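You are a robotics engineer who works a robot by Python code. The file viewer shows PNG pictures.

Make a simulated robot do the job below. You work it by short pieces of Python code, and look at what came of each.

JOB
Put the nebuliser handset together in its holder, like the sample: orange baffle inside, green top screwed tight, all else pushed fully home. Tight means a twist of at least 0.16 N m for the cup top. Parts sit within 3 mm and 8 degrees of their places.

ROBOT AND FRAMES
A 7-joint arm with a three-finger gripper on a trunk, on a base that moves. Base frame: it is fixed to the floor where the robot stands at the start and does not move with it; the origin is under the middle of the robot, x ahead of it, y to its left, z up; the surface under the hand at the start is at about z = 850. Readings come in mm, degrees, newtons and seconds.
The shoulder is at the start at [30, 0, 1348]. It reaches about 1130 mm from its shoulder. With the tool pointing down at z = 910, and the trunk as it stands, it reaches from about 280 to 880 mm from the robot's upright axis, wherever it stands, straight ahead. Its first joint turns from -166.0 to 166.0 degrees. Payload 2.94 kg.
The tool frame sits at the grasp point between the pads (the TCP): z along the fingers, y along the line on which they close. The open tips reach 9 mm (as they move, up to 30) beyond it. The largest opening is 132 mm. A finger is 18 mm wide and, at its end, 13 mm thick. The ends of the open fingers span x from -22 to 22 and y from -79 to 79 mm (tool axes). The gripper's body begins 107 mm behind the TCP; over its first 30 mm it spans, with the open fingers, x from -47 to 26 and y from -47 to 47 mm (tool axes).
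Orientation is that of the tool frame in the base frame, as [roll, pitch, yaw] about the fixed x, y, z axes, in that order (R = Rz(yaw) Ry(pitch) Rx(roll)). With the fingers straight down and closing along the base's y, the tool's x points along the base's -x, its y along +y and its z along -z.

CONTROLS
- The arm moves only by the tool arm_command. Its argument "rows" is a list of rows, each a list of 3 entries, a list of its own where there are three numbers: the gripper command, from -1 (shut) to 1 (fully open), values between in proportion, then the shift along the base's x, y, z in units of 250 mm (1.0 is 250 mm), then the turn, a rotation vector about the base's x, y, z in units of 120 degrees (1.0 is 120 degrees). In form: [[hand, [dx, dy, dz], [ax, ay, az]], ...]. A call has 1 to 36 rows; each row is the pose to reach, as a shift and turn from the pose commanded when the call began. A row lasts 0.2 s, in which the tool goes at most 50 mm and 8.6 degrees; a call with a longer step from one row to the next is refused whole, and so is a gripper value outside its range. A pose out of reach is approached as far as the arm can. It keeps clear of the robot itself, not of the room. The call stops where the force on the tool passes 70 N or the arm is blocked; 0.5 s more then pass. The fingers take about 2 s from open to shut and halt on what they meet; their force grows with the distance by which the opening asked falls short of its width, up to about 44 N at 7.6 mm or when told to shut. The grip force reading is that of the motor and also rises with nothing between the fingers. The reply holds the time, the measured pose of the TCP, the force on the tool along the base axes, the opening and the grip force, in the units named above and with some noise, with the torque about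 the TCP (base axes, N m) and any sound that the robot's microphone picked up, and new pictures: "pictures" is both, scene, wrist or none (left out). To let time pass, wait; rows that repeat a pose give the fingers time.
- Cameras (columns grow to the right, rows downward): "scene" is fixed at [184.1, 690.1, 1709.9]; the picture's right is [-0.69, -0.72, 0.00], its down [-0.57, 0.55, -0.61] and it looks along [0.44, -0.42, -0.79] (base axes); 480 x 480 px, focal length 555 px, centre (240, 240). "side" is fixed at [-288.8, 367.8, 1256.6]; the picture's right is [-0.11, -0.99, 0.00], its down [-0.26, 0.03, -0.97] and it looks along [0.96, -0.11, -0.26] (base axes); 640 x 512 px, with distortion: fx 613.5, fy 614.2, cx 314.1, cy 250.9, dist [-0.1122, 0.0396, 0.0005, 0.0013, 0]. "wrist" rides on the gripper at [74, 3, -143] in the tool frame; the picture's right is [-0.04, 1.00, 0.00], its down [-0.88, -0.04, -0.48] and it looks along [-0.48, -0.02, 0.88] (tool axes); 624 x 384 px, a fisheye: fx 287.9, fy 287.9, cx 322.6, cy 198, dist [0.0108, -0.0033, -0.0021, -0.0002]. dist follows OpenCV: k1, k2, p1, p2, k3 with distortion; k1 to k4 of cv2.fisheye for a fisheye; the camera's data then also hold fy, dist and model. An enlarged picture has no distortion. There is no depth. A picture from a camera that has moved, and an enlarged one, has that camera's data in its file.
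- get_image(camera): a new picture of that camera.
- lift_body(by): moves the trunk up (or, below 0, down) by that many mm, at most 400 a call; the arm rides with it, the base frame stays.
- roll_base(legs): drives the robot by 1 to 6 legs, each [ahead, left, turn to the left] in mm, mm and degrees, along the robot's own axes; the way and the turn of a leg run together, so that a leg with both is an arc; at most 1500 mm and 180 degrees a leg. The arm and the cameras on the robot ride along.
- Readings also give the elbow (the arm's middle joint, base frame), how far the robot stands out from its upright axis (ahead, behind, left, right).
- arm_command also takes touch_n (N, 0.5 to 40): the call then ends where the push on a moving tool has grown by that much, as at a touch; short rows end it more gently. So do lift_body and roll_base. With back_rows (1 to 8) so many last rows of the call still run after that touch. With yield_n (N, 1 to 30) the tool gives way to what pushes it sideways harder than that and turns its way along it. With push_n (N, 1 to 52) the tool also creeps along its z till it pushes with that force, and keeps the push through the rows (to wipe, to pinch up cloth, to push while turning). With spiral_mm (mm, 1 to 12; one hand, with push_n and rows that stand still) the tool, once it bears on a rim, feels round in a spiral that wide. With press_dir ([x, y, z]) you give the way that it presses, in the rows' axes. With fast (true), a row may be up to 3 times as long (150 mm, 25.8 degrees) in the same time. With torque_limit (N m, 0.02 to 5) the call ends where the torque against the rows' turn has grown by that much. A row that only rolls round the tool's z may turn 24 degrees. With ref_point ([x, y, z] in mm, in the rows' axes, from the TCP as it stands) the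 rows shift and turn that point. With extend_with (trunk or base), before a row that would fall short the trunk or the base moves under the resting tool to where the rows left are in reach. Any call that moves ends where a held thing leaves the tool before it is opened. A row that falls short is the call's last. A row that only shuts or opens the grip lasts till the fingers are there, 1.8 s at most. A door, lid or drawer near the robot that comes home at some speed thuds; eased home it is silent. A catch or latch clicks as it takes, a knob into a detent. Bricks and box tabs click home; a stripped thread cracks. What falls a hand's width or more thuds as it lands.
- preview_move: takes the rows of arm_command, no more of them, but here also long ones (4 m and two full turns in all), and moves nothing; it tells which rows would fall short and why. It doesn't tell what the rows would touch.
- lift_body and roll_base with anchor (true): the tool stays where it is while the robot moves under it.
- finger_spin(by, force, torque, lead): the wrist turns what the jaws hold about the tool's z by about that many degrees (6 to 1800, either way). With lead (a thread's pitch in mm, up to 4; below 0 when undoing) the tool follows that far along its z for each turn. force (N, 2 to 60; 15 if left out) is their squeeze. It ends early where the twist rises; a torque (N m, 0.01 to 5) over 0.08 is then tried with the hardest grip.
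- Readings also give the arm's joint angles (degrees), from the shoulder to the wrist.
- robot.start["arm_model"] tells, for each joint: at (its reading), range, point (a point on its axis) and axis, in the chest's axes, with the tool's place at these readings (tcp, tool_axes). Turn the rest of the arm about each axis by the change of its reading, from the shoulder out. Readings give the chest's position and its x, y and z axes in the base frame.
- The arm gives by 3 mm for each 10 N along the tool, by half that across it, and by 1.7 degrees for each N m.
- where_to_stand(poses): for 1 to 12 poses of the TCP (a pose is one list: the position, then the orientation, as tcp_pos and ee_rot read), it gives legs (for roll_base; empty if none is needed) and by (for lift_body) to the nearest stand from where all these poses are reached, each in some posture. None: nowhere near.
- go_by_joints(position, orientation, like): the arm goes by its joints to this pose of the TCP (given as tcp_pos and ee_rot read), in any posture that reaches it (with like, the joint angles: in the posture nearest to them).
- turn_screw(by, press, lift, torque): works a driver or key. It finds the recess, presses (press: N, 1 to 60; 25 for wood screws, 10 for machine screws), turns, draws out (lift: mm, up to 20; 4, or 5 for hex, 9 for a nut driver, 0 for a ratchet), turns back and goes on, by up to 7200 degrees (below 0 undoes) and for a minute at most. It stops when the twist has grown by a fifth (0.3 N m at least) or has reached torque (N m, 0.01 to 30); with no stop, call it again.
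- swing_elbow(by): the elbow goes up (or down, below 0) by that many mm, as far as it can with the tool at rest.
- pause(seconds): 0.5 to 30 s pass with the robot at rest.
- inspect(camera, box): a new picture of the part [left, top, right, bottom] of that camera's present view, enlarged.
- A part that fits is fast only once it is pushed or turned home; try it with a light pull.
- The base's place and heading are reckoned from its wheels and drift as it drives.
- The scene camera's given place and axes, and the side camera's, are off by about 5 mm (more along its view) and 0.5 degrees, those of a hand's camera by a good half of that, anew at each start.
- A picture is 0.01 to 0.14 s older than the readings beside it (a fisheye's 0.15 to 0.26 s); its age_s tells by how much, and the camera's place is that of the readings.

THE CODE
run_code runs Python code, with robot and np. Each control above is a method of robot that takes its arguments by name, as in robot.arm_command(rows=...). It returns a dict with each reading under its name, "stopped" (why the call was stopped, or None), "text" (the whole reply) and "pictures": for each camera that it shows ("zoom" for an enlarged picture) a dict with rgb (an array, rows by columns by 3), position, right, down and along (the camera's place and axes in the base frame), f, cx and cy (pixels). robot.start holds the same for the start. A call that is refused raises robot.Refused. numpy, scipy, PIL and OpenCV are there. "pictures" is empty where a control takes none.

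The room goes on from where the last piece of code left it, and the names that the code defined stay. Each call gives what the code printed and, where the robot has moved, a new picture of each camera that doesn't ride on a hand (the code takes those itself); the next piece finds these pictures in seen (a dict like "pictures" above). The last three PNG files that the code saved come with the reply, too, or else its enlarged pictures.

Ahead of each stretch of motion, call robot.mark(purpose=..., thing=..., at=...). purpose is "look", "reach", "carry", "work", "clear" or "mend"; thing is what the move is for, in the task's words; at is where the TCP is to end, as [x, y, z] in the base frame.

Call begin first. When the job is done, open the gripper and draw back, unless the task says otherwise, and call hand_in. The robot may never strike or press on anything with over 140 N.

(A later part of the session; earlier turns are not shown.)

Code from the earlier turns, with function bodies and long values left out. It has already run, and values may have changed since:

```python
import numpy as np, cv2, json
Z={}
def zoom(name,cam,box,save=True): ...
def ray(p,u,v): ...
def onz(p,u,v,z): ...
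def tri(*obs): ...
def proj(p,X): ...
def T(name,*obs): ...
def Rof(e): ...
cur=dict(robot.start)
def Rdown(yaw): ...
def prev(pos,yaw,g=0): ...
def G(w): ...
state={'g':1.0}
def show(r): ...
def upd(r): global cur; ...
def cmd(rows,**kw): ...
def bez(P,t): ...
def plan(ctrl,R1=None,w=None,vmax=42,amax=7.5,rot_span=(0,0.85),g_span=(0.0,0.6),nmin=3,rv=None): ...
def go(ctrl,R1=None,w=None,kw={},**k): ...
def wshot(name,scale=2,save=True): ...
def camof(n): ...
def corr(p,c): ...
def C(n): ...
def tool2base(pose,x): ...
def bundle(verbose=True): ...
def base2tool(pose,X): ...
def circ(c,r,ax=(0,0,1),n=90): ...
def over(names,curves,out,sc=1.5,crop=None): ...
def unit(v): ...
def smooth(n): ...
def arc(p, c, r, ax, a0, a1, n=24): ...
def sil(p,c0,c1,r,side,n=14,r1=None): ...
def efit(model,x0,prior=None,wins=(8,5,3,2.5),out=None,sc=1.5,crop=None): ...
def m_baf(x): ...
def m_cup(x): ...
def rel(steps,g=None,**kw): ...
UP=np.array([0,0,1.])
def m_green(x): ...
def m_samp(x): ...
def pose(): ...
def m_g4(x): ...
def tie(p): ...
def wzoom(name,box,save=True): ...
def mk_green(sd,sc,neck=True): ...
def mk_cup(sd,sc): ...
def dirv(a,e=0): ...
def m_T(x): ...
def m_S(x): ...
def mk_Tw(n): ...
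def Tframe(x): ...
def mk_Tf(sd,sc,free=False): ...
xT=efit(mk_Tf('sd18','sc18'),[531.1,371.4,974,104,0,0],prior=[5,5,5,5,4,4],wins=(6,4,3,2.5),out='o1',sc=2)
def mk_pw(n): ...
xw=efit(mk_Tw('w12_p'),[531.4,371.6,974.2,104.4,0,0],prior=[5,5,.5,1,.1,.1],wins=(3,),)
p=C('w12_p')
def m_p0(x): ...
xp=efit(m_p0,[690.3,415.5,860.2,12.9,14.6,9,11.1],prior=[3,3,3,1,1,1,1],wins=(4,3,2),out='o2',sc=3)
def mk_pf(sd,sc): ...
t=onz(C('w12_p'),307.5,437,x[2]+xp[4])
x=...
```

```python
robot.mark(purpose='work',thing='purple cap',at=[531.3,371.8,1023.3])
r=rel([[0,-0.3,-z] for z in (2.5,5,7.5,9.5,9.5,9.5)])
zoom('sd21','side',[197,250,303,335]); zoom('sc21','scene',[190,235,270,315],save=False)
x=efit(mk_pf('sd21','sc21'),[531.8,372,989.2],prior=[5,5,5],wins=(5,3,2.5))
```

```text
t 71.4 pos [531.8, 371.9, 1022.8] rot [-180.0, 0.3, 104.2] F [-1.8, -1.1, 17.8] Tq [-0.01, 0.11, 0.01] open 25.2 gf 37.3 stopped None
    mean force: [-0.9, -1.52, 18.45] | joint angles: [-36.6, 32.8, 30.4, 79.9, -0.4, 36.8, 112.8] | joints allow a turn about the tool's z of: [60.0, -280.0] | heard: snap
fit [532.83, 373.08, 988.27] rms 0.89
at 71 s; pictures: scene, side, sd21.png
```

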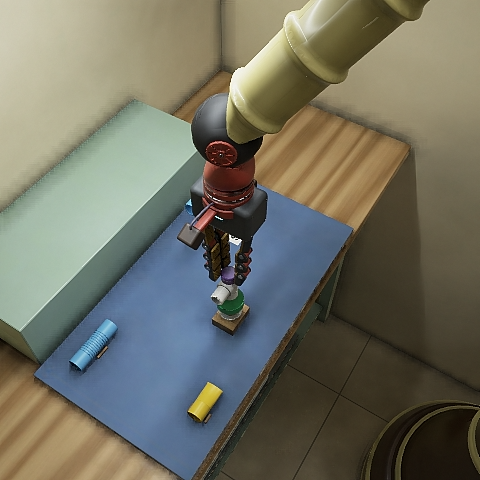

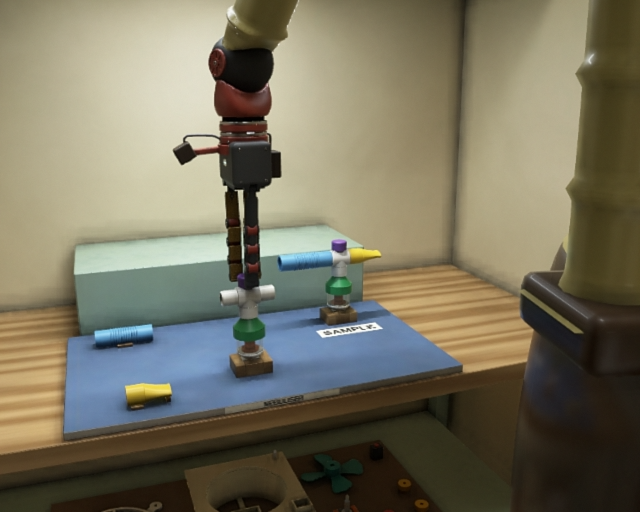

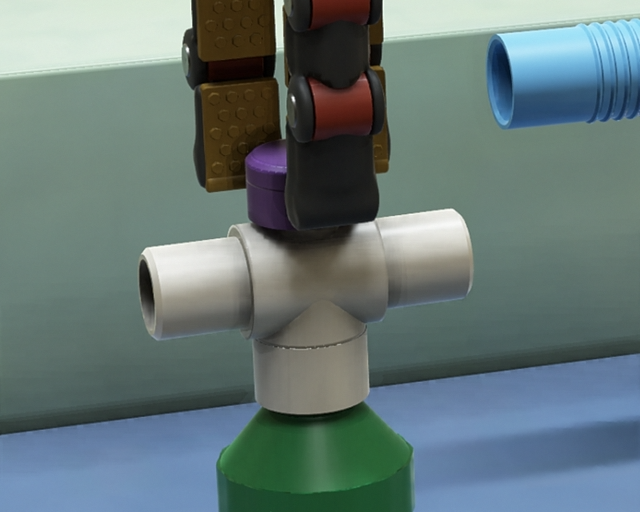

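```python
r=rel([[0,-0.2,z] for z in (3.5,7,9.3,10.2,10.2)])
zoom('sd22','side',[197,272,303,357]); zoom('sc22','scene',[190,250,270,330],save=False)
xg=efit(mk_green('sd22','sc22',False),[531,371.6,916],prior=None,wins=(8,5,3)) if False else efit(mk_green('sd22','sc22',False),[531,371.6,916,0,0],prior=[5,5,5,1,1],wins=(10,6,4,3))
def m_tube(x):
    c=np.array(x[:3]); d=dirv(x[3]); R,L=x[4:6]; o=[]
    for n in ('sc_tube','sd_tube'):
        p=C(n)
        for s in (1,-1): o+=[(n,sil(p,c+d*25,c+d*42,R,s,8)),(n,sil(p,c-d*25,c-d*42,R,s,8))]
        o+=[(n,arc(p,c+d*L,R,d,-70,70,12)),(n,arc(p,c-d*L,R,d,-70,70,12))]
    return o
xU=efit(m_tube,[646.5,573.5,873.5,104,13.2,45],prior=[5,5,3,4,1,2],wins=(12,8,5,3),out='o1',sc=1.8)
def m_mo(x):
    c=np.array(x[:3]); d=dirv(x[3],x[6]); R,L=x[4:6]; o=[]
    for n in ('sc_baf','sd_baf','w1_mouth'):
        p=C(n)
        for s in (1,-1): o+=[(n,sil(p,c-d*2,c-d*22,R,s,8))]
        o+=[(n,arc(p,c,R,d,-70,70,12)),(n,arc(p,c-d*L,R,d,-70,70,12))]
    return o
xM=efit(m_mo,[438.5,533.5,873.8,104,13.2,24,0],prior=[5,5,3,4,1,2,1],wins=(14,8,5,3),out='o2',sc=1.5)
p=C('w1_mouth'); d=dirv(xM[3]); sdv=np.cross(UP,d)
for u,v in ((121,314),(150,314),(213,514),(226,500),(240,283),(320,471)):
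    X=onz(p,u,v,xM[2])-xM[:3]; print(round(X@d,1),round(X@sdv,1))
```

```text
t 72.6 pos [531.5, 371.6, 1023.5] rot [-180.0, 0.3, 104.2] F [0.5, 0.1, 0.7] Tq [0.08, -0.08, -0.01] open 25.2 gf 37.6 stopped None
    joint angles: [-36.7, 32.0, 30.7, 80.7, -0.5, 36.3, 112.9] | joints allow a turn about the tool's z of: [60.0, -280.0]
fit [530.72, 371.89, 914.67, -0.13, 0.57] rms 0.91
fit [645.33, 574.87, 872.76, 104.05, 13.3, 44.96] rms 0.24
fit [438.26, 533.44, 873.72, 103.92, 13.26, 22.93, -0.13] rms 0.94
-57.2 14.6
-53.2 13.4
-56.9 -14.7
-54.1 -13.4
-39.1 13.3
-38.7 -13.6
at 73 s; pictures: scene, side, sd22.png, o1.png, o2.png
```

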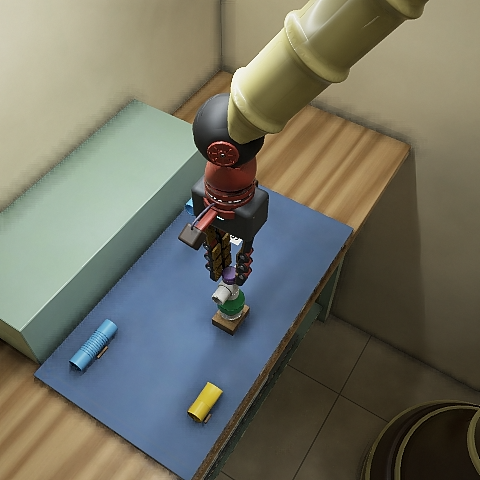

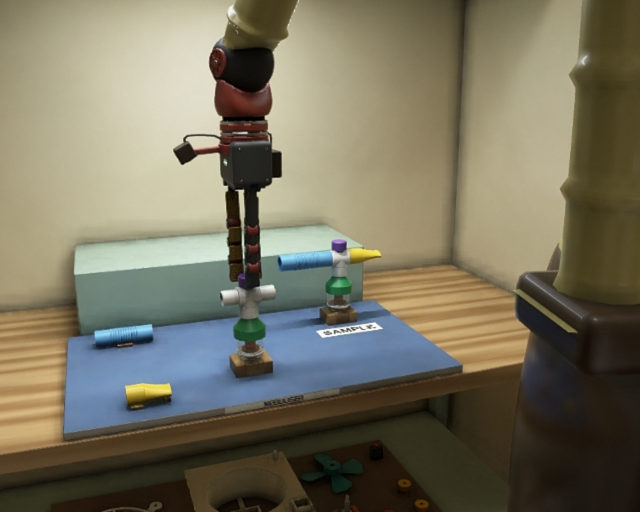

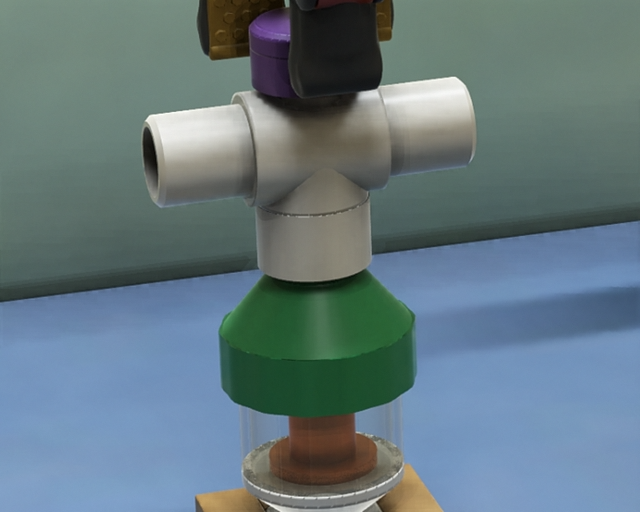

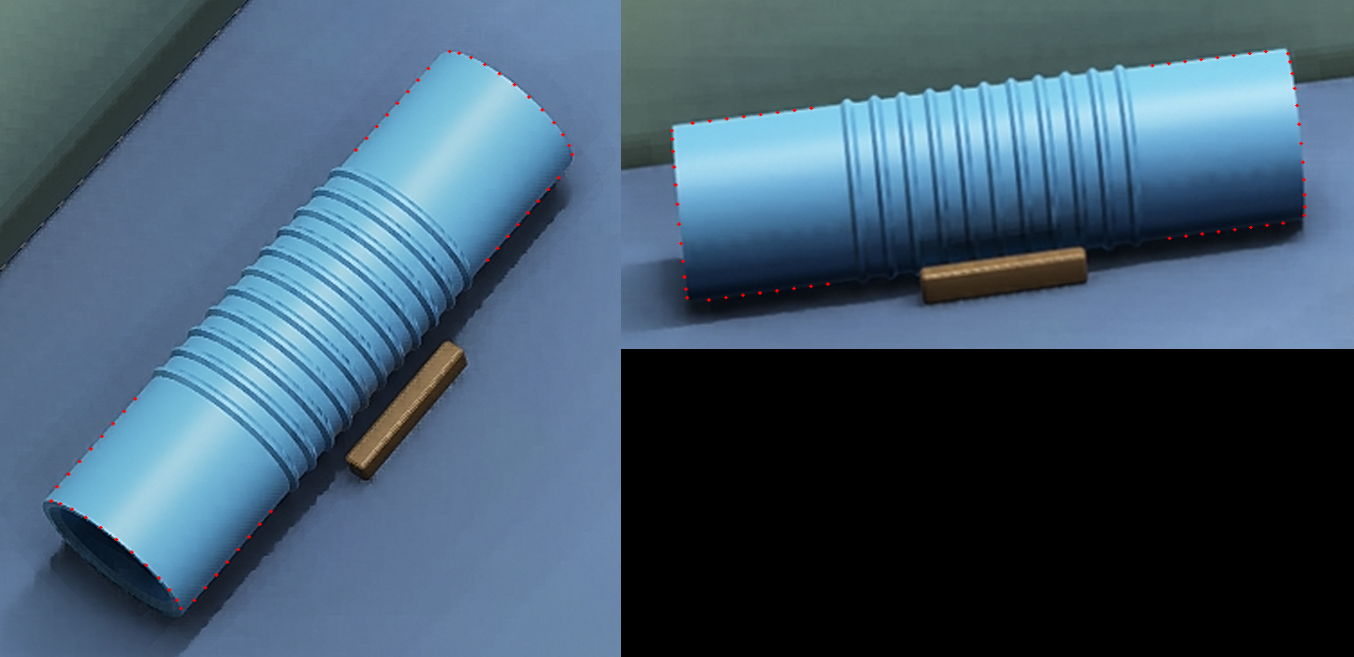

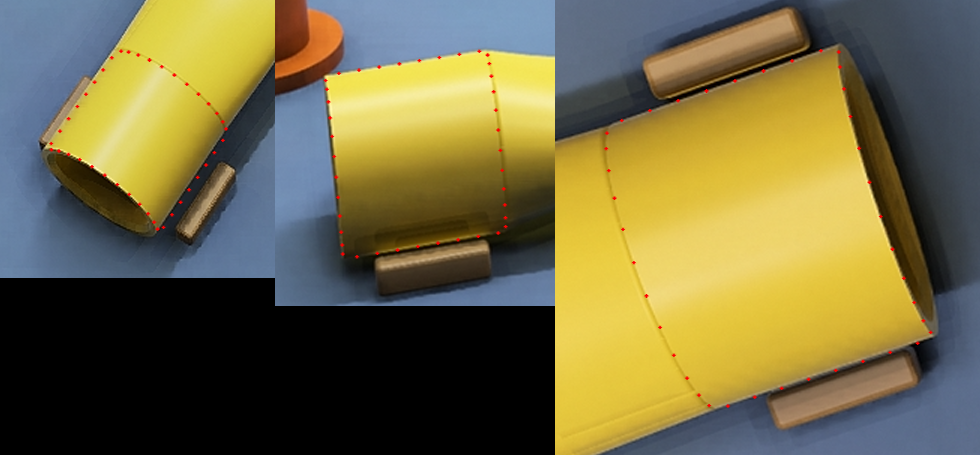

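```python
r=rel([[0,0,z] for z in (1.5,2.6,2.6)])
zoom('sd23','side',[197,272,303,357]); zoom('sc23','scene',[190,250,270,330],save=False)
xg=efit(mk_green('sd23','sc23',False),[531,371.6,916.5,0,0],prior=[5,5,5,1,1],wins=(10,6,4,3))
nrm=dirv(14)
for o in ((('sc0',213.5,134),('sd0',363,248)),(('sc0',21,332),('sd0',75,274)),(('sc0',38,362),('sd0',82,336))):
    X=tri(*[(C(a),u,v) for a,u,v in o])[0]; print(X,(X-xU[:3])@nrm)
```

```text
t 73.3 pos [531.9, 371.0, 1026.0] rot [-180.0, 0.4, 104.2] F [0.5, 0.9, -0.6] Tq [0.06, -0.1, 0.0] open 25.2 gf 37.4 stopped None
    joint angles: [-36.7, 31.7, 30.6, 80.9, -0.5, 36.6, 112.9] | joints allow a turn about the tool's z of: [60.0, -280.0]
fit [530.74, 371.67, 917.95, 0.07, 0.6] rms 0.96
[813.8 155.  964.5] 61.88975029186137
[685.8 654.5 966.7] 58.53188418056785
[693.5 656.8 854.9] 66.55958163277229
at 73 s; pictures: scene, side, sd23.png
```

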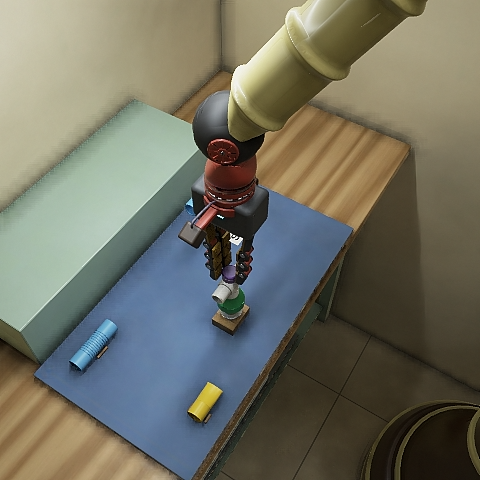

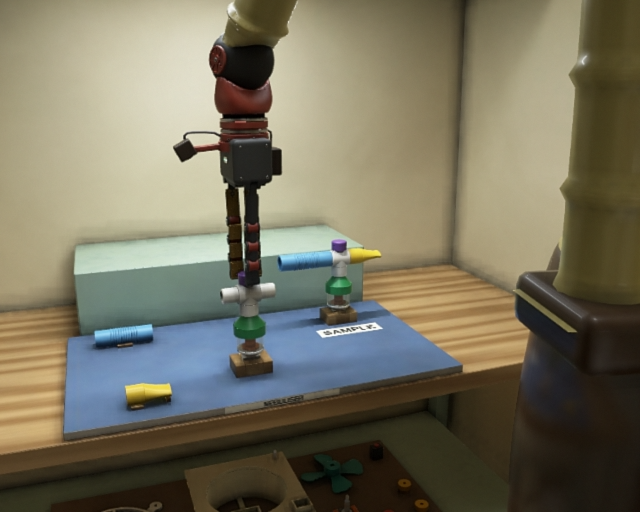

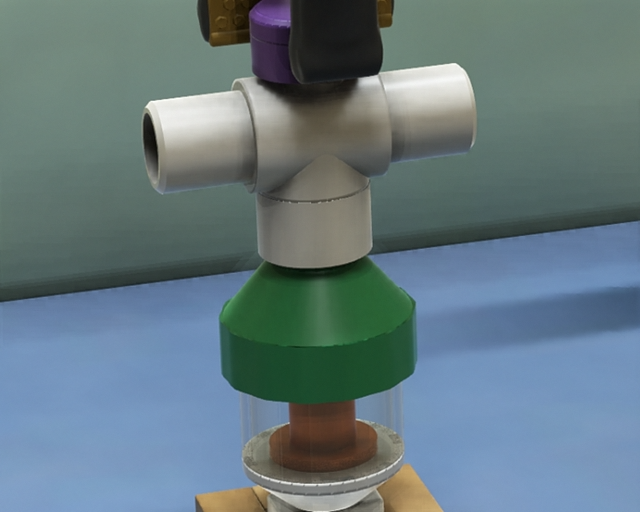

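```python
robot.mark(purpose='clear',thing='purple cap',at=[531.4,371.6,1045])
g0=state['g']; s=[0,0,-4.8/250]
r=cmd([[g0,[0,0,-3/250],[0,0,0]],[g0,s,[0,0,0]],[G(41),s,[0,0,0]]])
robot.mark(purpose='reach',thing='blue tube',at=[645.3,574.9,897])
r=go([[531.4,371.6,1090],[600,490,1075],[644,573,1060],[644.5,574.5,930]],Rdown(104),w=41,vmax=32)
wzoom('w13_u',[242,70,402,230])
zoom('sd24','side',[197,262,303,347]); zoom('sc24','scene',[190,245,270,325])
```

```text
t 74.5 pos [531.4, 372.2, 1022.0] rot [-179.9, 0.4, 104.2] F [0.4, 0.1, -0.7] Tq [0.0, -0.02, -0.03] open 41.2 gf 0.1 stopped None
    joint angles: [-36.7, 32.2, 30.6, 80.6, -0.5, 36.4, 112.9] | joints allow a turn about the tool's z of: [60.0, -280.0]
t 77.8 pos [646.6, 575.3, 929.4] rot [-179.9, -0.1, 104.0] F [0.1, 0.2, 0.3] Tq [0.0, -0.01, -0.02] open 41.2 gf 0.1 stopped None
    joint angles: [-43.0, 80.2, 6.9, 29.8, 0.2, 62.6, 118.7] | joints allow a turn about the tool's z of: [50.0, -290.0]
at 78 s; pictures: scene, side, w13_u.png, sd24.png, sc24.png
```

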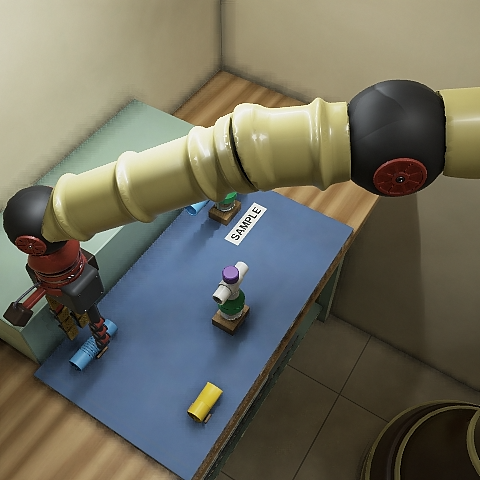

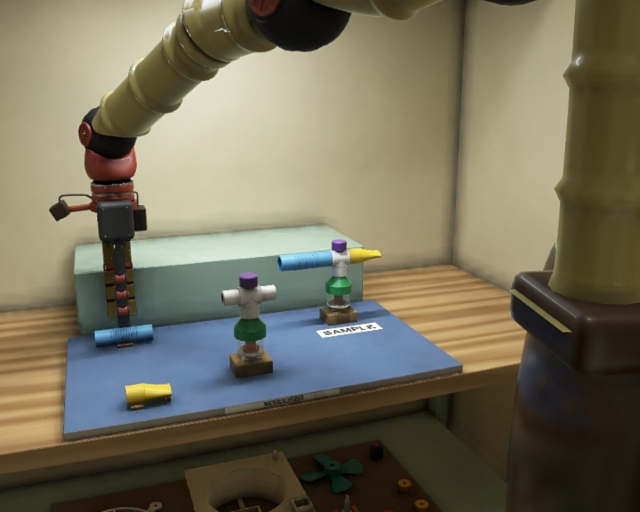

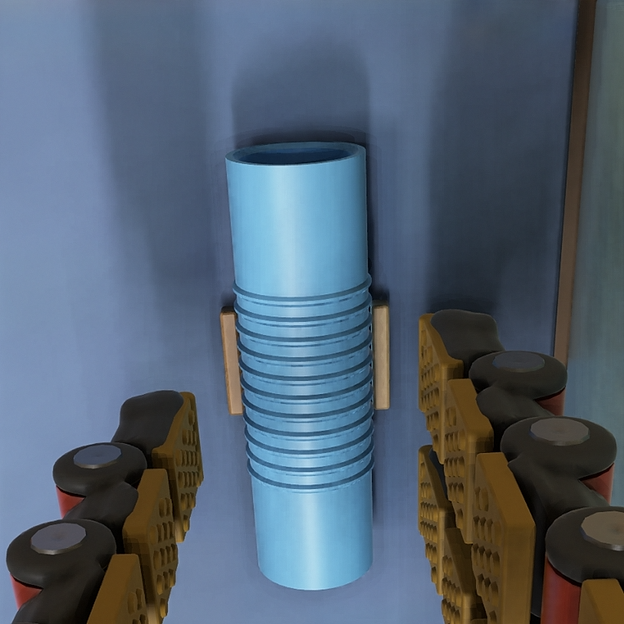

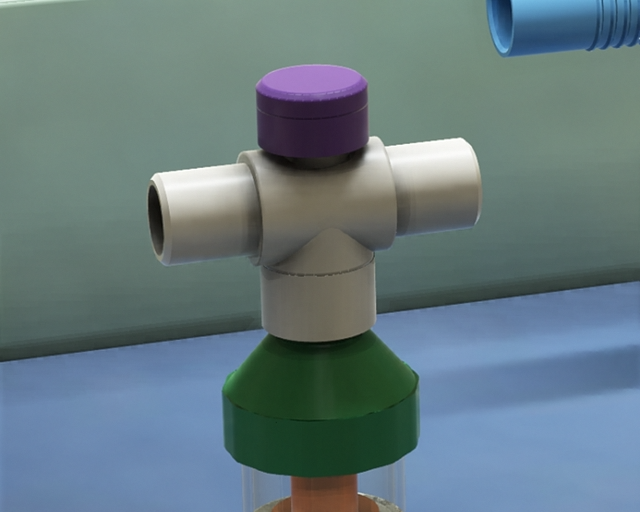

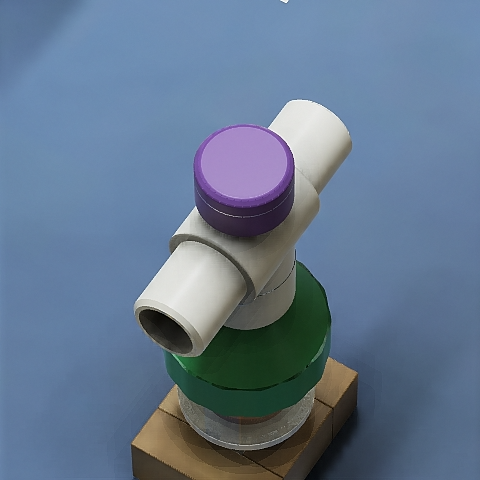

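```python
def mk_Tf2(sd,sc):
    def m(x):
        c,d,up=Tframe(x); o=[]
        n=sd;p=C(n)
        for s in (1,-1): o+=[(n,sil(p,c+d*21,c+d*35,10.7,s,8)),(n,sil(p,c-d*22,c-d*35,10.7,s,8)),(n,sil(p,c-up*28,c-up*16,13.3,s,6))]
        o+=[(n,arc(p,c-up*30,13.3,up,-70,70,16)),(n,arc(p,c+d*38,8.3,d,0,350,16)),(n,arc(p,c-d*36.8,10.7,d,-60,60,10)),(n,arc(p,c+up*24,13,up,-70,70,12))]
        n=sc;p=C(n)
        for s in (1,-1): o+=[(n,sil(p,c+d*23,c+d*35,10.7,s,8)),(n,sil(p,c-d*26,c-d*35,10.7,s,8))]
        o+=[(n,arc(p,c+d*38,8.3,d,0,350,16)),(n,arc(p,c+up*24,13,up,-70,70,16)),(n,arc(p,c-up*30,13.3,up,-15,50,10)),(n,arc(p,c-d*36.8,10.7,d,-60,60,10))]
        return o
    return m
xT=efit(mk_Tf2('sd24','sc24'),[531.1,371.2,974,104.4,0,0],prior=[5,5,5,5,4,4],wins=(6,4,3,2.5),out='o1',sc=2)
def mk_uw(n):
    def m(x):
        c=np.array(x[:3]); d=dirv(x[3],x[4]); p=C(n); o=[]
        for s in (1,-1): o+=[(n,sil(p,c+d*25,c+d*42,13.3,s,8)),(n,sil(p,c-d*25,c-d*42,13.3,s,8))]
        o+=[(n,arc(p,c+d*45,13.3,d,-70,70,12)),(n,arc(p,c-d*45,13.3,d,-70,70,12))]
        return o
    return m
x=efit(mk_uw('w13_u'),[645.8,574.5,873.5,104,0],prior=[5,5,2,4,.1],wins=(12,8,5,3),out='o2')
print('tool',base2tool(pose(),x[:3]).round(1))
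```

```text
fit [530.9, 371.1, 974.38, 104.7, 0.06, 0.51] rms 0.79
fit [645.76, 576.5, 872.94, 103.95, -0.01] rms 0.23
tool [ 1.3 -0.4 56.5]
at 78 s; pictures: o1.png, o2.png
```

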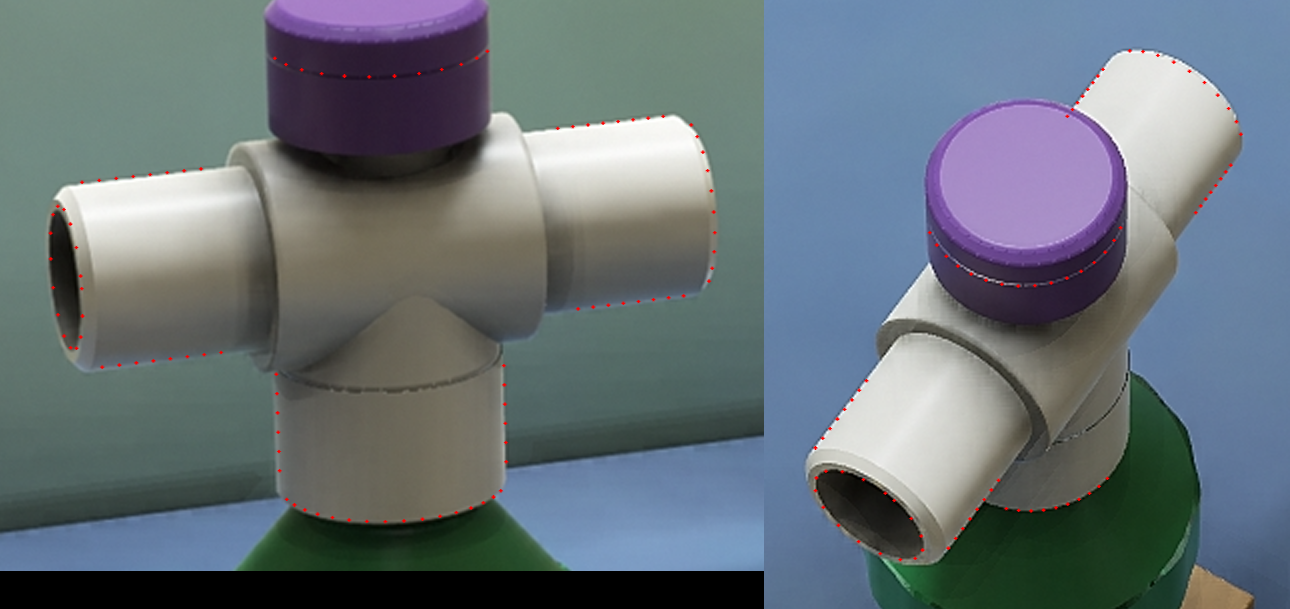

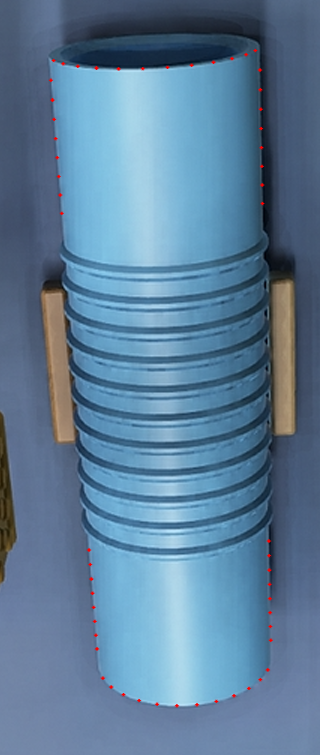

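```python
r=go([[646,575.8,912],[646,575.8,897.3]],Rdown(104),w=37,vmax=12)
r=cmd([[G(16),[0,0,0],[0,0,0]]])
wzoom('w14_u',[232,80,412,260])
x=efit(mk_uw('w14_u'),[645.8,576,873,104,0],prior=[5,5,2,4,.1],wins=(12,8,5,3),out='o2')
inh=base2tool(pose(),x[:3]); print('tool',inh.round(1))
if 23<cur['opening']<29:
    cT,dT,uT=Tframe(xT); Rg=Rdown(104.5)
    def tcp_for(s): return cT+dirv(104.5)*s-Rg.apply(inh)
    robot.mark(purpose='carry',thing='blue tube',at=tcp_for(61).round(1).tolist())
    p0=cur['tcp_pos']
    r=go([[p0[0]-3,p0[1],990],[560,560,1010],tcp_for(150),tcp_for(89.5)],Rg,vmax=26)
    zoom('sd25','side',[165,255,285,351]); zoom('sc25','scene',[170,255,255,340])
```

```text
t 79.1 pos [643.0, 576.3, 897.9] rot [-179.7, 0.1, 104.0] F [0.4, -0.3, 0.6] Tq [0.0, -0.04, 0.01] open 37.9 gf 0.1 stopped None
    joint angles: [-43.1, 84.9, 5.5, 26.6, 0.2, 62.7, 118.8] | joints allow a turn about the tool's z of: [50.0, -290.0]
t 81.3 pos [642.4, 573.2, 897.4] rot [180.0, -0.1, 104.2] F [-0.2, -0.3, 0.5] Tq [-0.02, -0.01, 0.03] open 25.6 gf 39.0 stopped None
    mean force: [0.15, -0.03, -0.07] | joint angles: [-43.0, 83.1, 6.9, 28.3, 0.2, 61.0, 118.8] | joints allow a turn about the tool's z of: [50.0, -290.0]
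fit [644.68, 574.64, 872.1, 105.29, -0.01] rms 0.94
tool [ 0.8  2.6 25.3]
t 85.0 pos [507.3, 458.0, 998.3] rot [-179.9, 0.0, 104.2] F [-0.3, -1.0, 0.4] Tq [-0.01, 0.0, -0.01] open 25.6 gf 38.9 stopped None
    joint angles: [-43.7, 38.3, 29.9, 72.8, 0.2, 38.6, 119.4] | joints allow a turn about the tool's z of: [50.0, -290.0]
at 85 s; pictures: scene, side, o2.png, sd25.png, sc25.png
```

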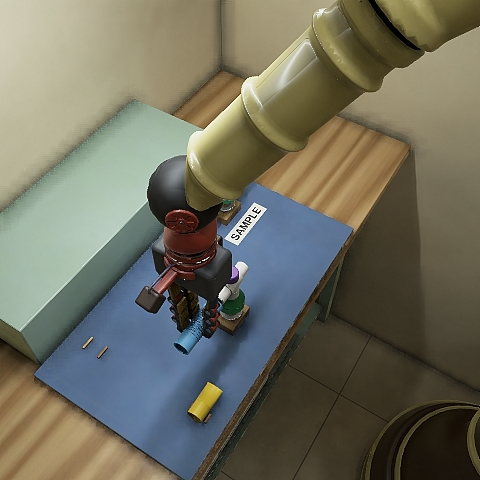

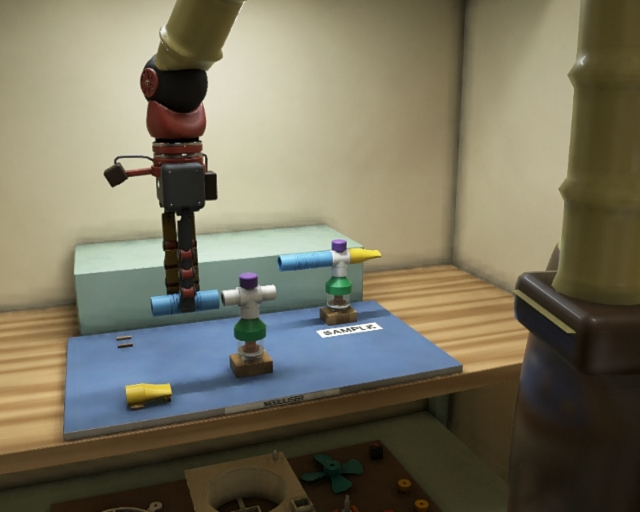

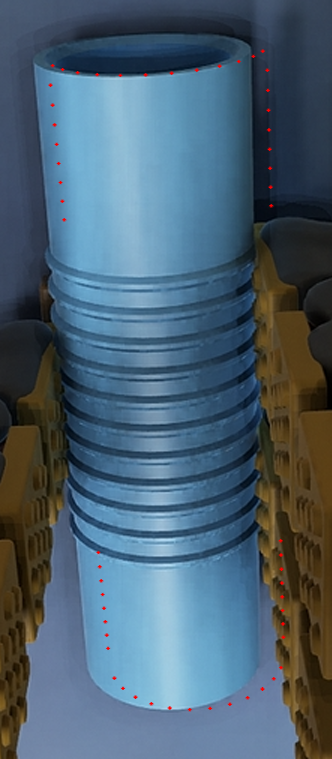

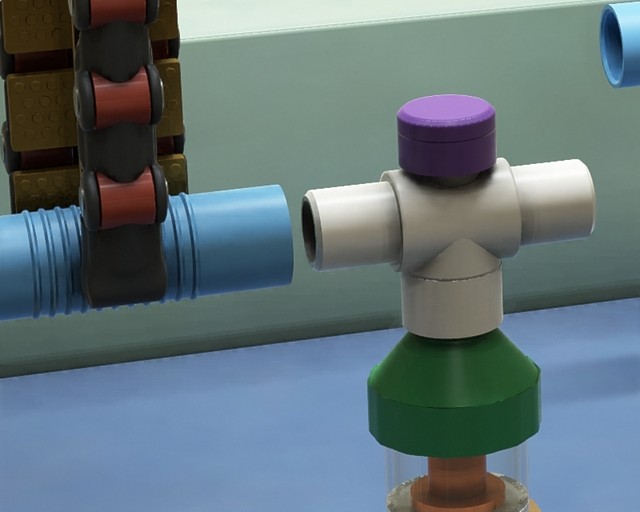

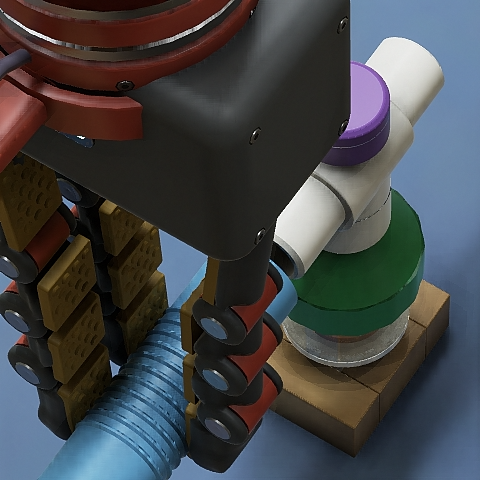

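```python
def tubefit(tag,init,wr=True):
    zoom('sd'+tag,'side',[140,255,280,367],save=False); zoom('sc'+tag,'scene',[165,265,260,360],save=False)
    def m(x):
        c=np.array(x[:3]); d=dirv(x[3],x[4]); o=[]
        n='sd'+tag; p=C(n)
        for s in (1,-1): o+=[(n,sil(p,c+d*25,c+d*42,13.3,s,8)),(n,sil(p,c-d*25,c-d*42,13.3,s,8))]
        o+=[(n,arc(p,c+d*45,13.3,d,-70,70,12)),(n,arc(p,c-d*45,13.3,d,-70,70,12))]
        n='sc'+tag; p=C(n)
        for s in (1,-1): o+=[(n,sil(p,c+d*30,c+d*42,13.3,s,8))]
        o+=[(n,arc(p,c+d*45,11,d,0,350,20))]
        return o
    return efit(m,init,prior=[5,5,5,4,4],wins=(10,6,4,3),out='o1',sc=1.8)
c0=tool2base(pose(),[0.8,0,24.5])
xu=tubefit('26',list(c0)+[104.3,0])
wzoom('w15_u',[232,90,412,290])
xw=efit(mk_uw('w15_u'),list(c0)+[104.3,0],prior=[5,5,1.5,4,.5],wins=(8,5,3),out='o2')
print('tool',base2tool(pose(),xw[:3]).round(1))
def Tcoord(X,x=None):
    c,d,up=Tframe(xT if x is None else x); X=np.array(X)-c; return np.array([X@d,X@np.cross(d,up),X@up]).round(2)
print('front end in T frame (along, side(+x), up)',Tcoord(xu[:3]-45*dirv(xu[3],xu[4])),'wrist',Tcoord(xw[:3]-45*dirv(xw[3],xw[4])))
```

```text
fit [508.5, 458.4, 974.02, 105.34, 0.34] rms 0.96
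fit [507.07, 458.44, 972.42, 104.32, -0.4] rms 0.56
tool [ 0.5 -0.1 25.9]
front end in T frame (along, side(+x), up) [45.13  0.99 -0.67] wrist [45.53 -1.17 -1.7 ]
at 85 s; pictures: o1.png, w15_u.png, o2.png
```

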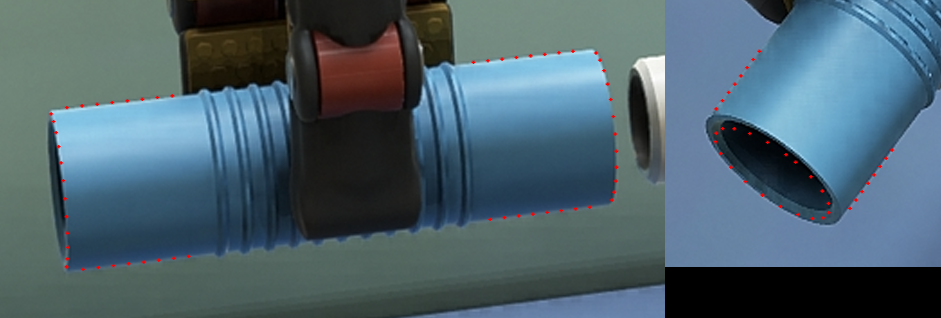

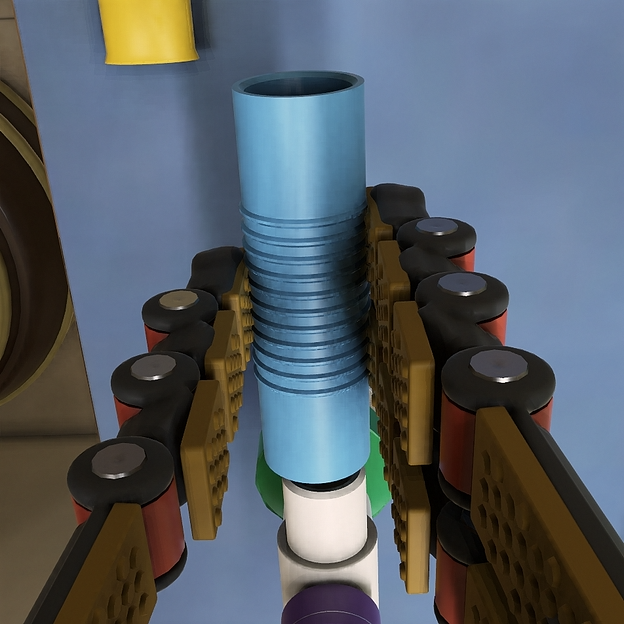

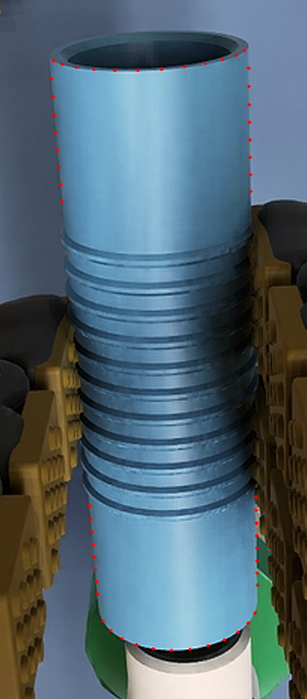

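```python
def mk_armw(n):
    def m(x):
        c=np.array([x[0],x[1],xT[2]]); d=dirv(x[2]); p=C(n); o=[]
        for s in (1,-1): o+=[(n,sil(p,c+d*21,c+d*35,10.7,s,8)),(n,sil(p,c+d*2,c+d*14,13.3,s,8))]
        o+=[(n,arc(p,c+d*16,13.3,d,-60,60,12)),(n,arc(p,c+d*36.8,10.7,d,-60,60,12))]
        return o
    return m
xa=efit(mk_armw('w15_u'),[531.3,371.4,104.5],prior=[3,3,.5],wins=(6,4,3),out='o2',sc=2.5)
xTw=[xa[0],xa[1],xT[2],xa[2],0,0]
e=Tcoord(xw[:3]-45*dirv(xw[3],xw[4]),xTw); print('wrist-only',e)
def mk_us(n,side):
    def m(x):
        cT,dT,uT=Tframe(xT); f=cT+dT*x[0]+np.cross(dT,uT)*side+uT*x[1]; d=dirv(104.3,x[2]); c=f+45*d; p=C(n); o=[]
        for s in (1,-1): o+=[(n,sil(p,c+d*25,c+d*42,13.3,s,8)),(n,sil(p,c-d*25,c-d*42,13.3,s,8))]
        o+=[(n,arc(p,c+d*45,13.3,d,-70,70,12)),(n,arc(p,c-d*45,13.3,d,-70,70,12))]
        return o
    return m
xs_=efit(mk_us('sd26',e[1]),[45,0,0],prior=[5,5,3],wins=(6,4,3),out='o1')
def m(x):
    c=np.array(x[:3]); d=dirv(104.3,xs_[2]); n='sc26'; p=C(n); o=[]
    for s in (1,-1): o+=[(n,sil(p,c+d*28,c+d*42,13.3,s,8))]
    o+=[(n,arc(p,c+d*45,13.3,d,-80,80,12)),(n,arc(p,c+d*45,13.3,d,110,250,12))]
    n='sd26'; p=C(n)
    for s in (1,-1): o+=[(n,sil(p,c+d*25,c+d*42,13.3,s,8)),(n,sil(p,c-d*25,c-d*42,13.3,s,8))]
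    o+=[(n,arc(p,c+d*45,13.3,d,-70,70,12)),(n,arc(p,c-d*45,13.3,d,-70,70,12))]
    return o
xu=efit(m,[506.8,458,974.5],prior=[5,5,5],wins=(5,3),out='o3',sc=2); print('fixed',Tcoord(xu[:3]-45*dirv(104.3,xs_[2])))
```

```text
fit [531.12, 370.33, 104.66] rms 0.68
wrist-only [46.33 -1.24 -1.64]
fit [45.24, 0.22, -0.15] rms 0.57
fit [507.93, 458.01, 974.31] rms 0.76
fixed [44.89 -0.48 -0.  ]
at 85 s; pictures: o2.png, o1.png, o3.png
```

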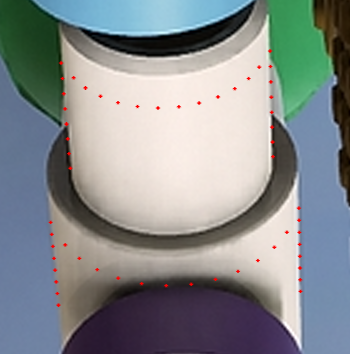

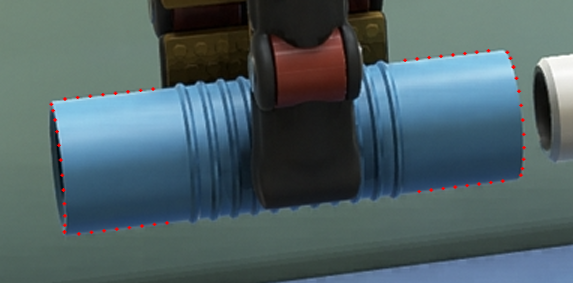

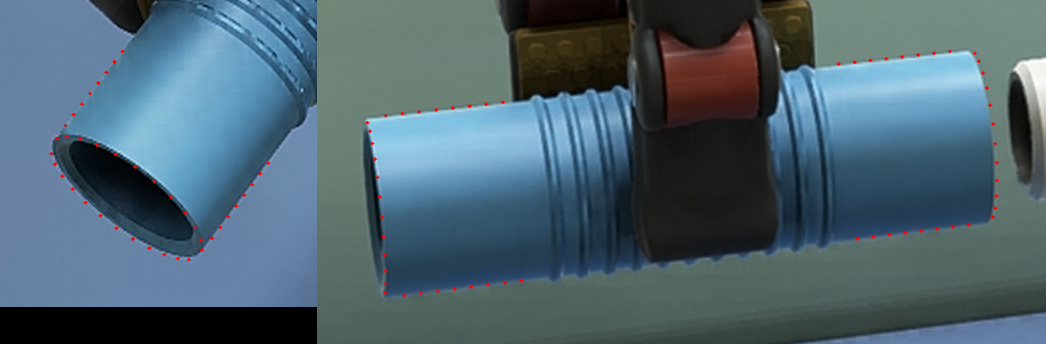

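```python
dA=dirv(104.5); sA=dirv(14.5)
def st(a,s=0,z=0): return list(dA*a+sA*s+UP*z)
r=rel([st(-1.5,0.7),st(-3.5,1.0),st(-5,1.0)])
def check_tube(tag,along):
    global xw,xa
    zoom('sd'+tag,'side',[150,255,290,367])
    wzoom('w'+tag,[232,90,412,290])
    c0=tool2base(pose(),[0.5,-0.1,25.3])
    xw=efit(mk_uw('w'+tag),list(c0)+[104.3,0],prior=[5,5,1.,4,.5],wins=(6,4,3))
    def ma(x):
        c=np.array([xT[0],xT[1],xT[2]])+sA*x[0]+dA*x[1]; d=dirv(104.6); n='w'+tag; p=C(n); o=[]
        for s in (1,-1): o+=[(n,sil(p,c+d*2,c+d*13,13.3,s,8))]+([(n,sil(p,c+d*20,c+d*min(35,along-8),10.7,s,8))] if along>32 else [])
        o+=[(n,arc(p,c+d*16,13.3,d,-80,30,12) if False else arc(p,c+d*16,13.3,d,-60,60,12))] if False else []
        return o
    xa=efit(ma,[0,0],prior=[3,.1],wins=(7,4,3),out='o2',sc=2.5)
    e=Tcoord(xw[:3]-45*dirv(xw[3],xw[4])); side=e[1]-xa[0]
    xs_=efit(mk_us('sd'+tag,side),[along,0,0],prior=[5,5,3],wins=(10,6,4,3))
    print('side',round(side,2),'along,up,pitch',xs_.round(2),'in hand',base2tool(pose(),xw[:3]).round(1))
check_tube('27',40)
```

```text
t 85.9 pos [510.2, 451.5, 999.5] rot [-179.9, 0.0, 104.2] F [0.3, -0.2, -0.1] Tq [0.02, -0.01, 0.01] open 25.6 gf 38.7 stopped None
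    joint angles: [-43.2, 37.9, 30.2, 73.4, 0.2, 38.1, 118.9] | joints allow a turn about the tool's z of: [50.0, -290.0]
fit [510.01, 451.9, 974.02, 104.32, -0.76] rms 0.68
fit [0.78, 0.0] rms 0.66
fit [38.53, -0.43, -0.1] rms 0.71
side -0.78 along,up,pitch [38.53 -0.43 -0.1 ] in hand [ 0.4 -0.  25.5]
at 86 s; pictures: scene, side, sd27.png, w27.png, o2.png
```

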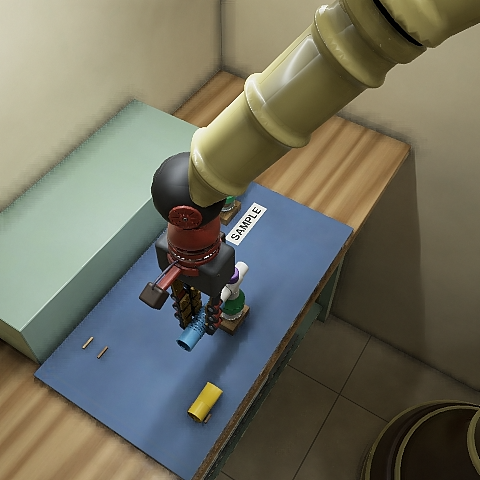

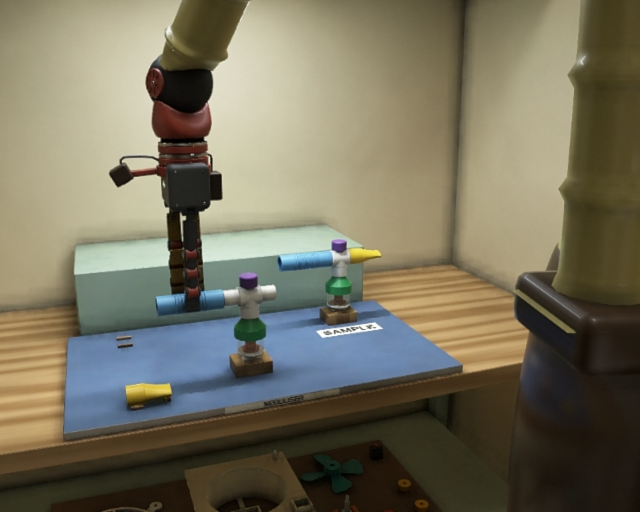

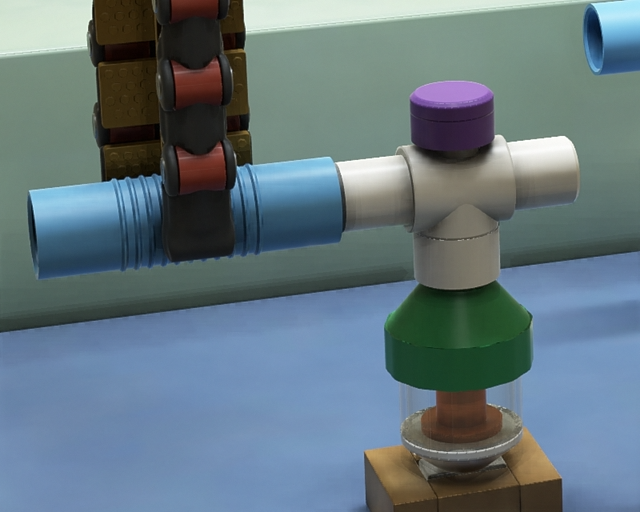

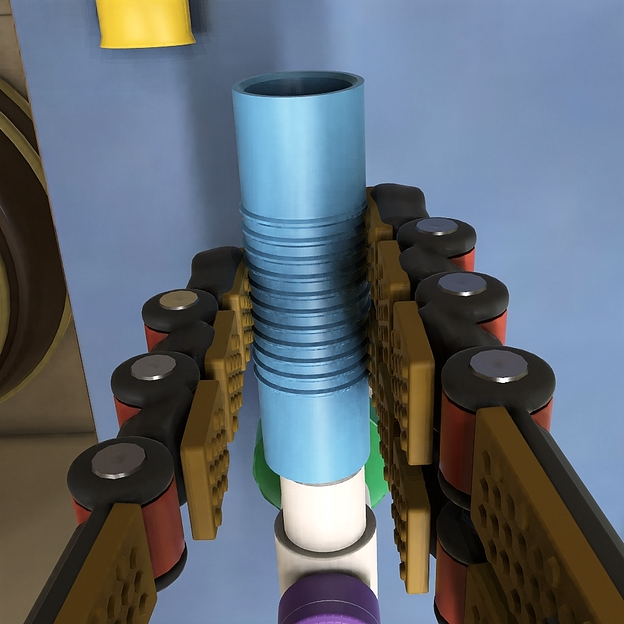

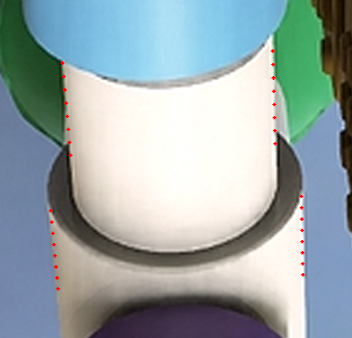

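```python
r=rel([st(-0.7,0.7,0.3)]+[st(-a,0.7,0.3) for a in (2.5,5,8,11,14,17,19.5,21.5,23.5)],touch_n=7)
check_tube('28',38.5-((np.array([510.2,451.5,999.5])-cur['tcp_pos'])@dA))
```

```text
t 88.3 pos [514.7, 429.1, 1000.0] rot [-179.9, 0.0, 104.2] F [-0.2, 1.1, 0.8] Tq [0.06, 0.0, -0.04] open 25.6 gf 39.1 stopped None
    joint angles: [-41.4, 36.5, 30.9, 75.0, 0.2, 37.2, 117.1] | joints allow a turn about the tool's z of: [50.0, -290.0]
fit [514.45, 429.53, 974.16, 104.26, -0.36] rms 0.44
fit [-1.14, -0.0] rms 0.73
fit [15.28, 0.88, 0.01] rms 0.89
side -0.3 along,up,pitch [1.528e+01 8.800e-01 1.000e-02] in hand [ 0.5 -0.1 25.8]
at 88 s; pictures: scene, side, sd28.png, w28.png, o2.png
```

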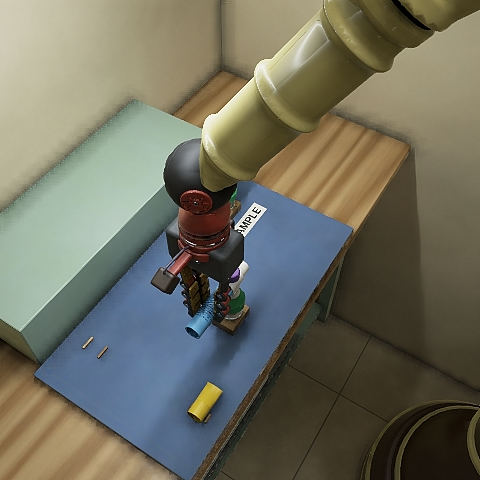

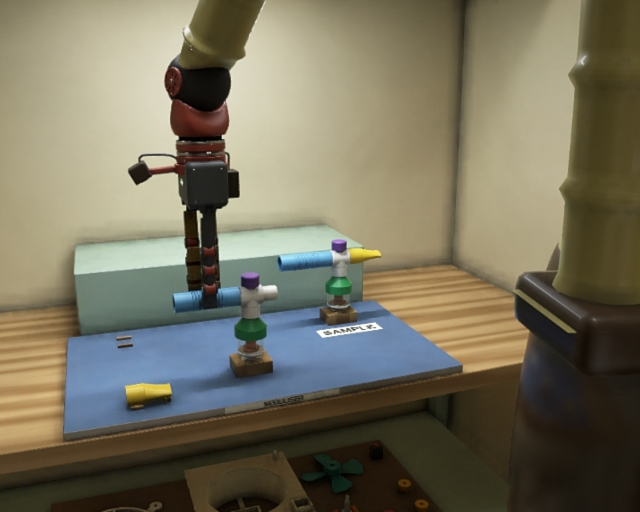

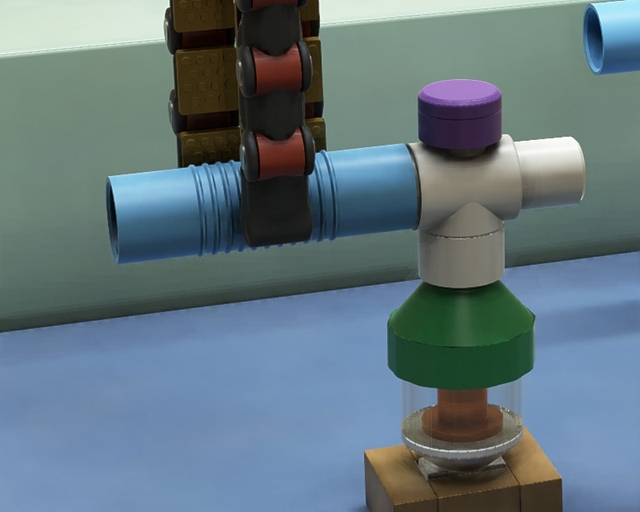

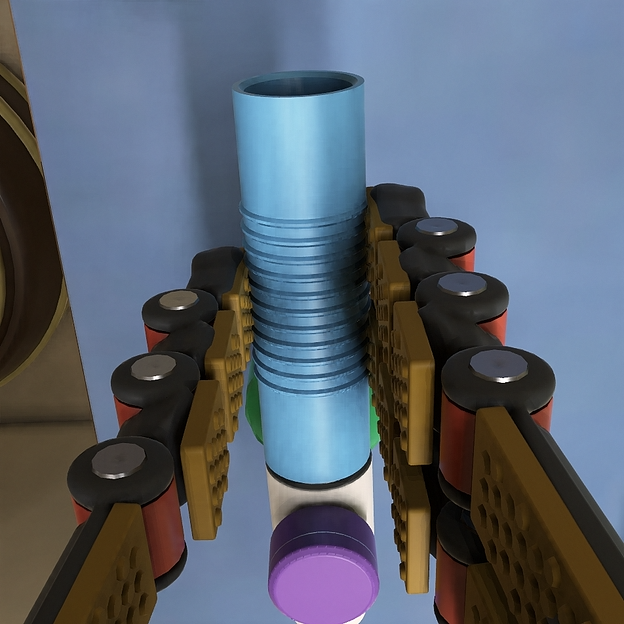

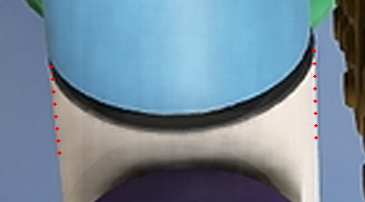

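```python
robot.mark(purpose='work',thing='blue tube',at=[515.5,426,1000])
r=rel([st(-a,0,0) for a in (1.5,3,4.5,5.5,5.5,5.5)],touch_n=22)
zoom('sd29','side',[190,262,320,366]); wzoom('w29',[272,200,372,300])
```

```text
t 89.7 pos [517.7, 425.0, 1000.7] rot [-179.9, -0.2, 104.2] F [-0.9, 1.7, 1.7] Tq [0.1, 0.03, 0.04] open 25.6 gf 38.9 stopped None
    mean force: [-0.81, 2.34, 1.23] | joint angles: [-40.9, 36.1, 31.1, 75.4, 0.5, 36.9, 116.3] | joints allow a turn about the tool's z of: [50.0, -280.0]
at 90 s; pictures: scene, side, sd29.png, w29.png
```

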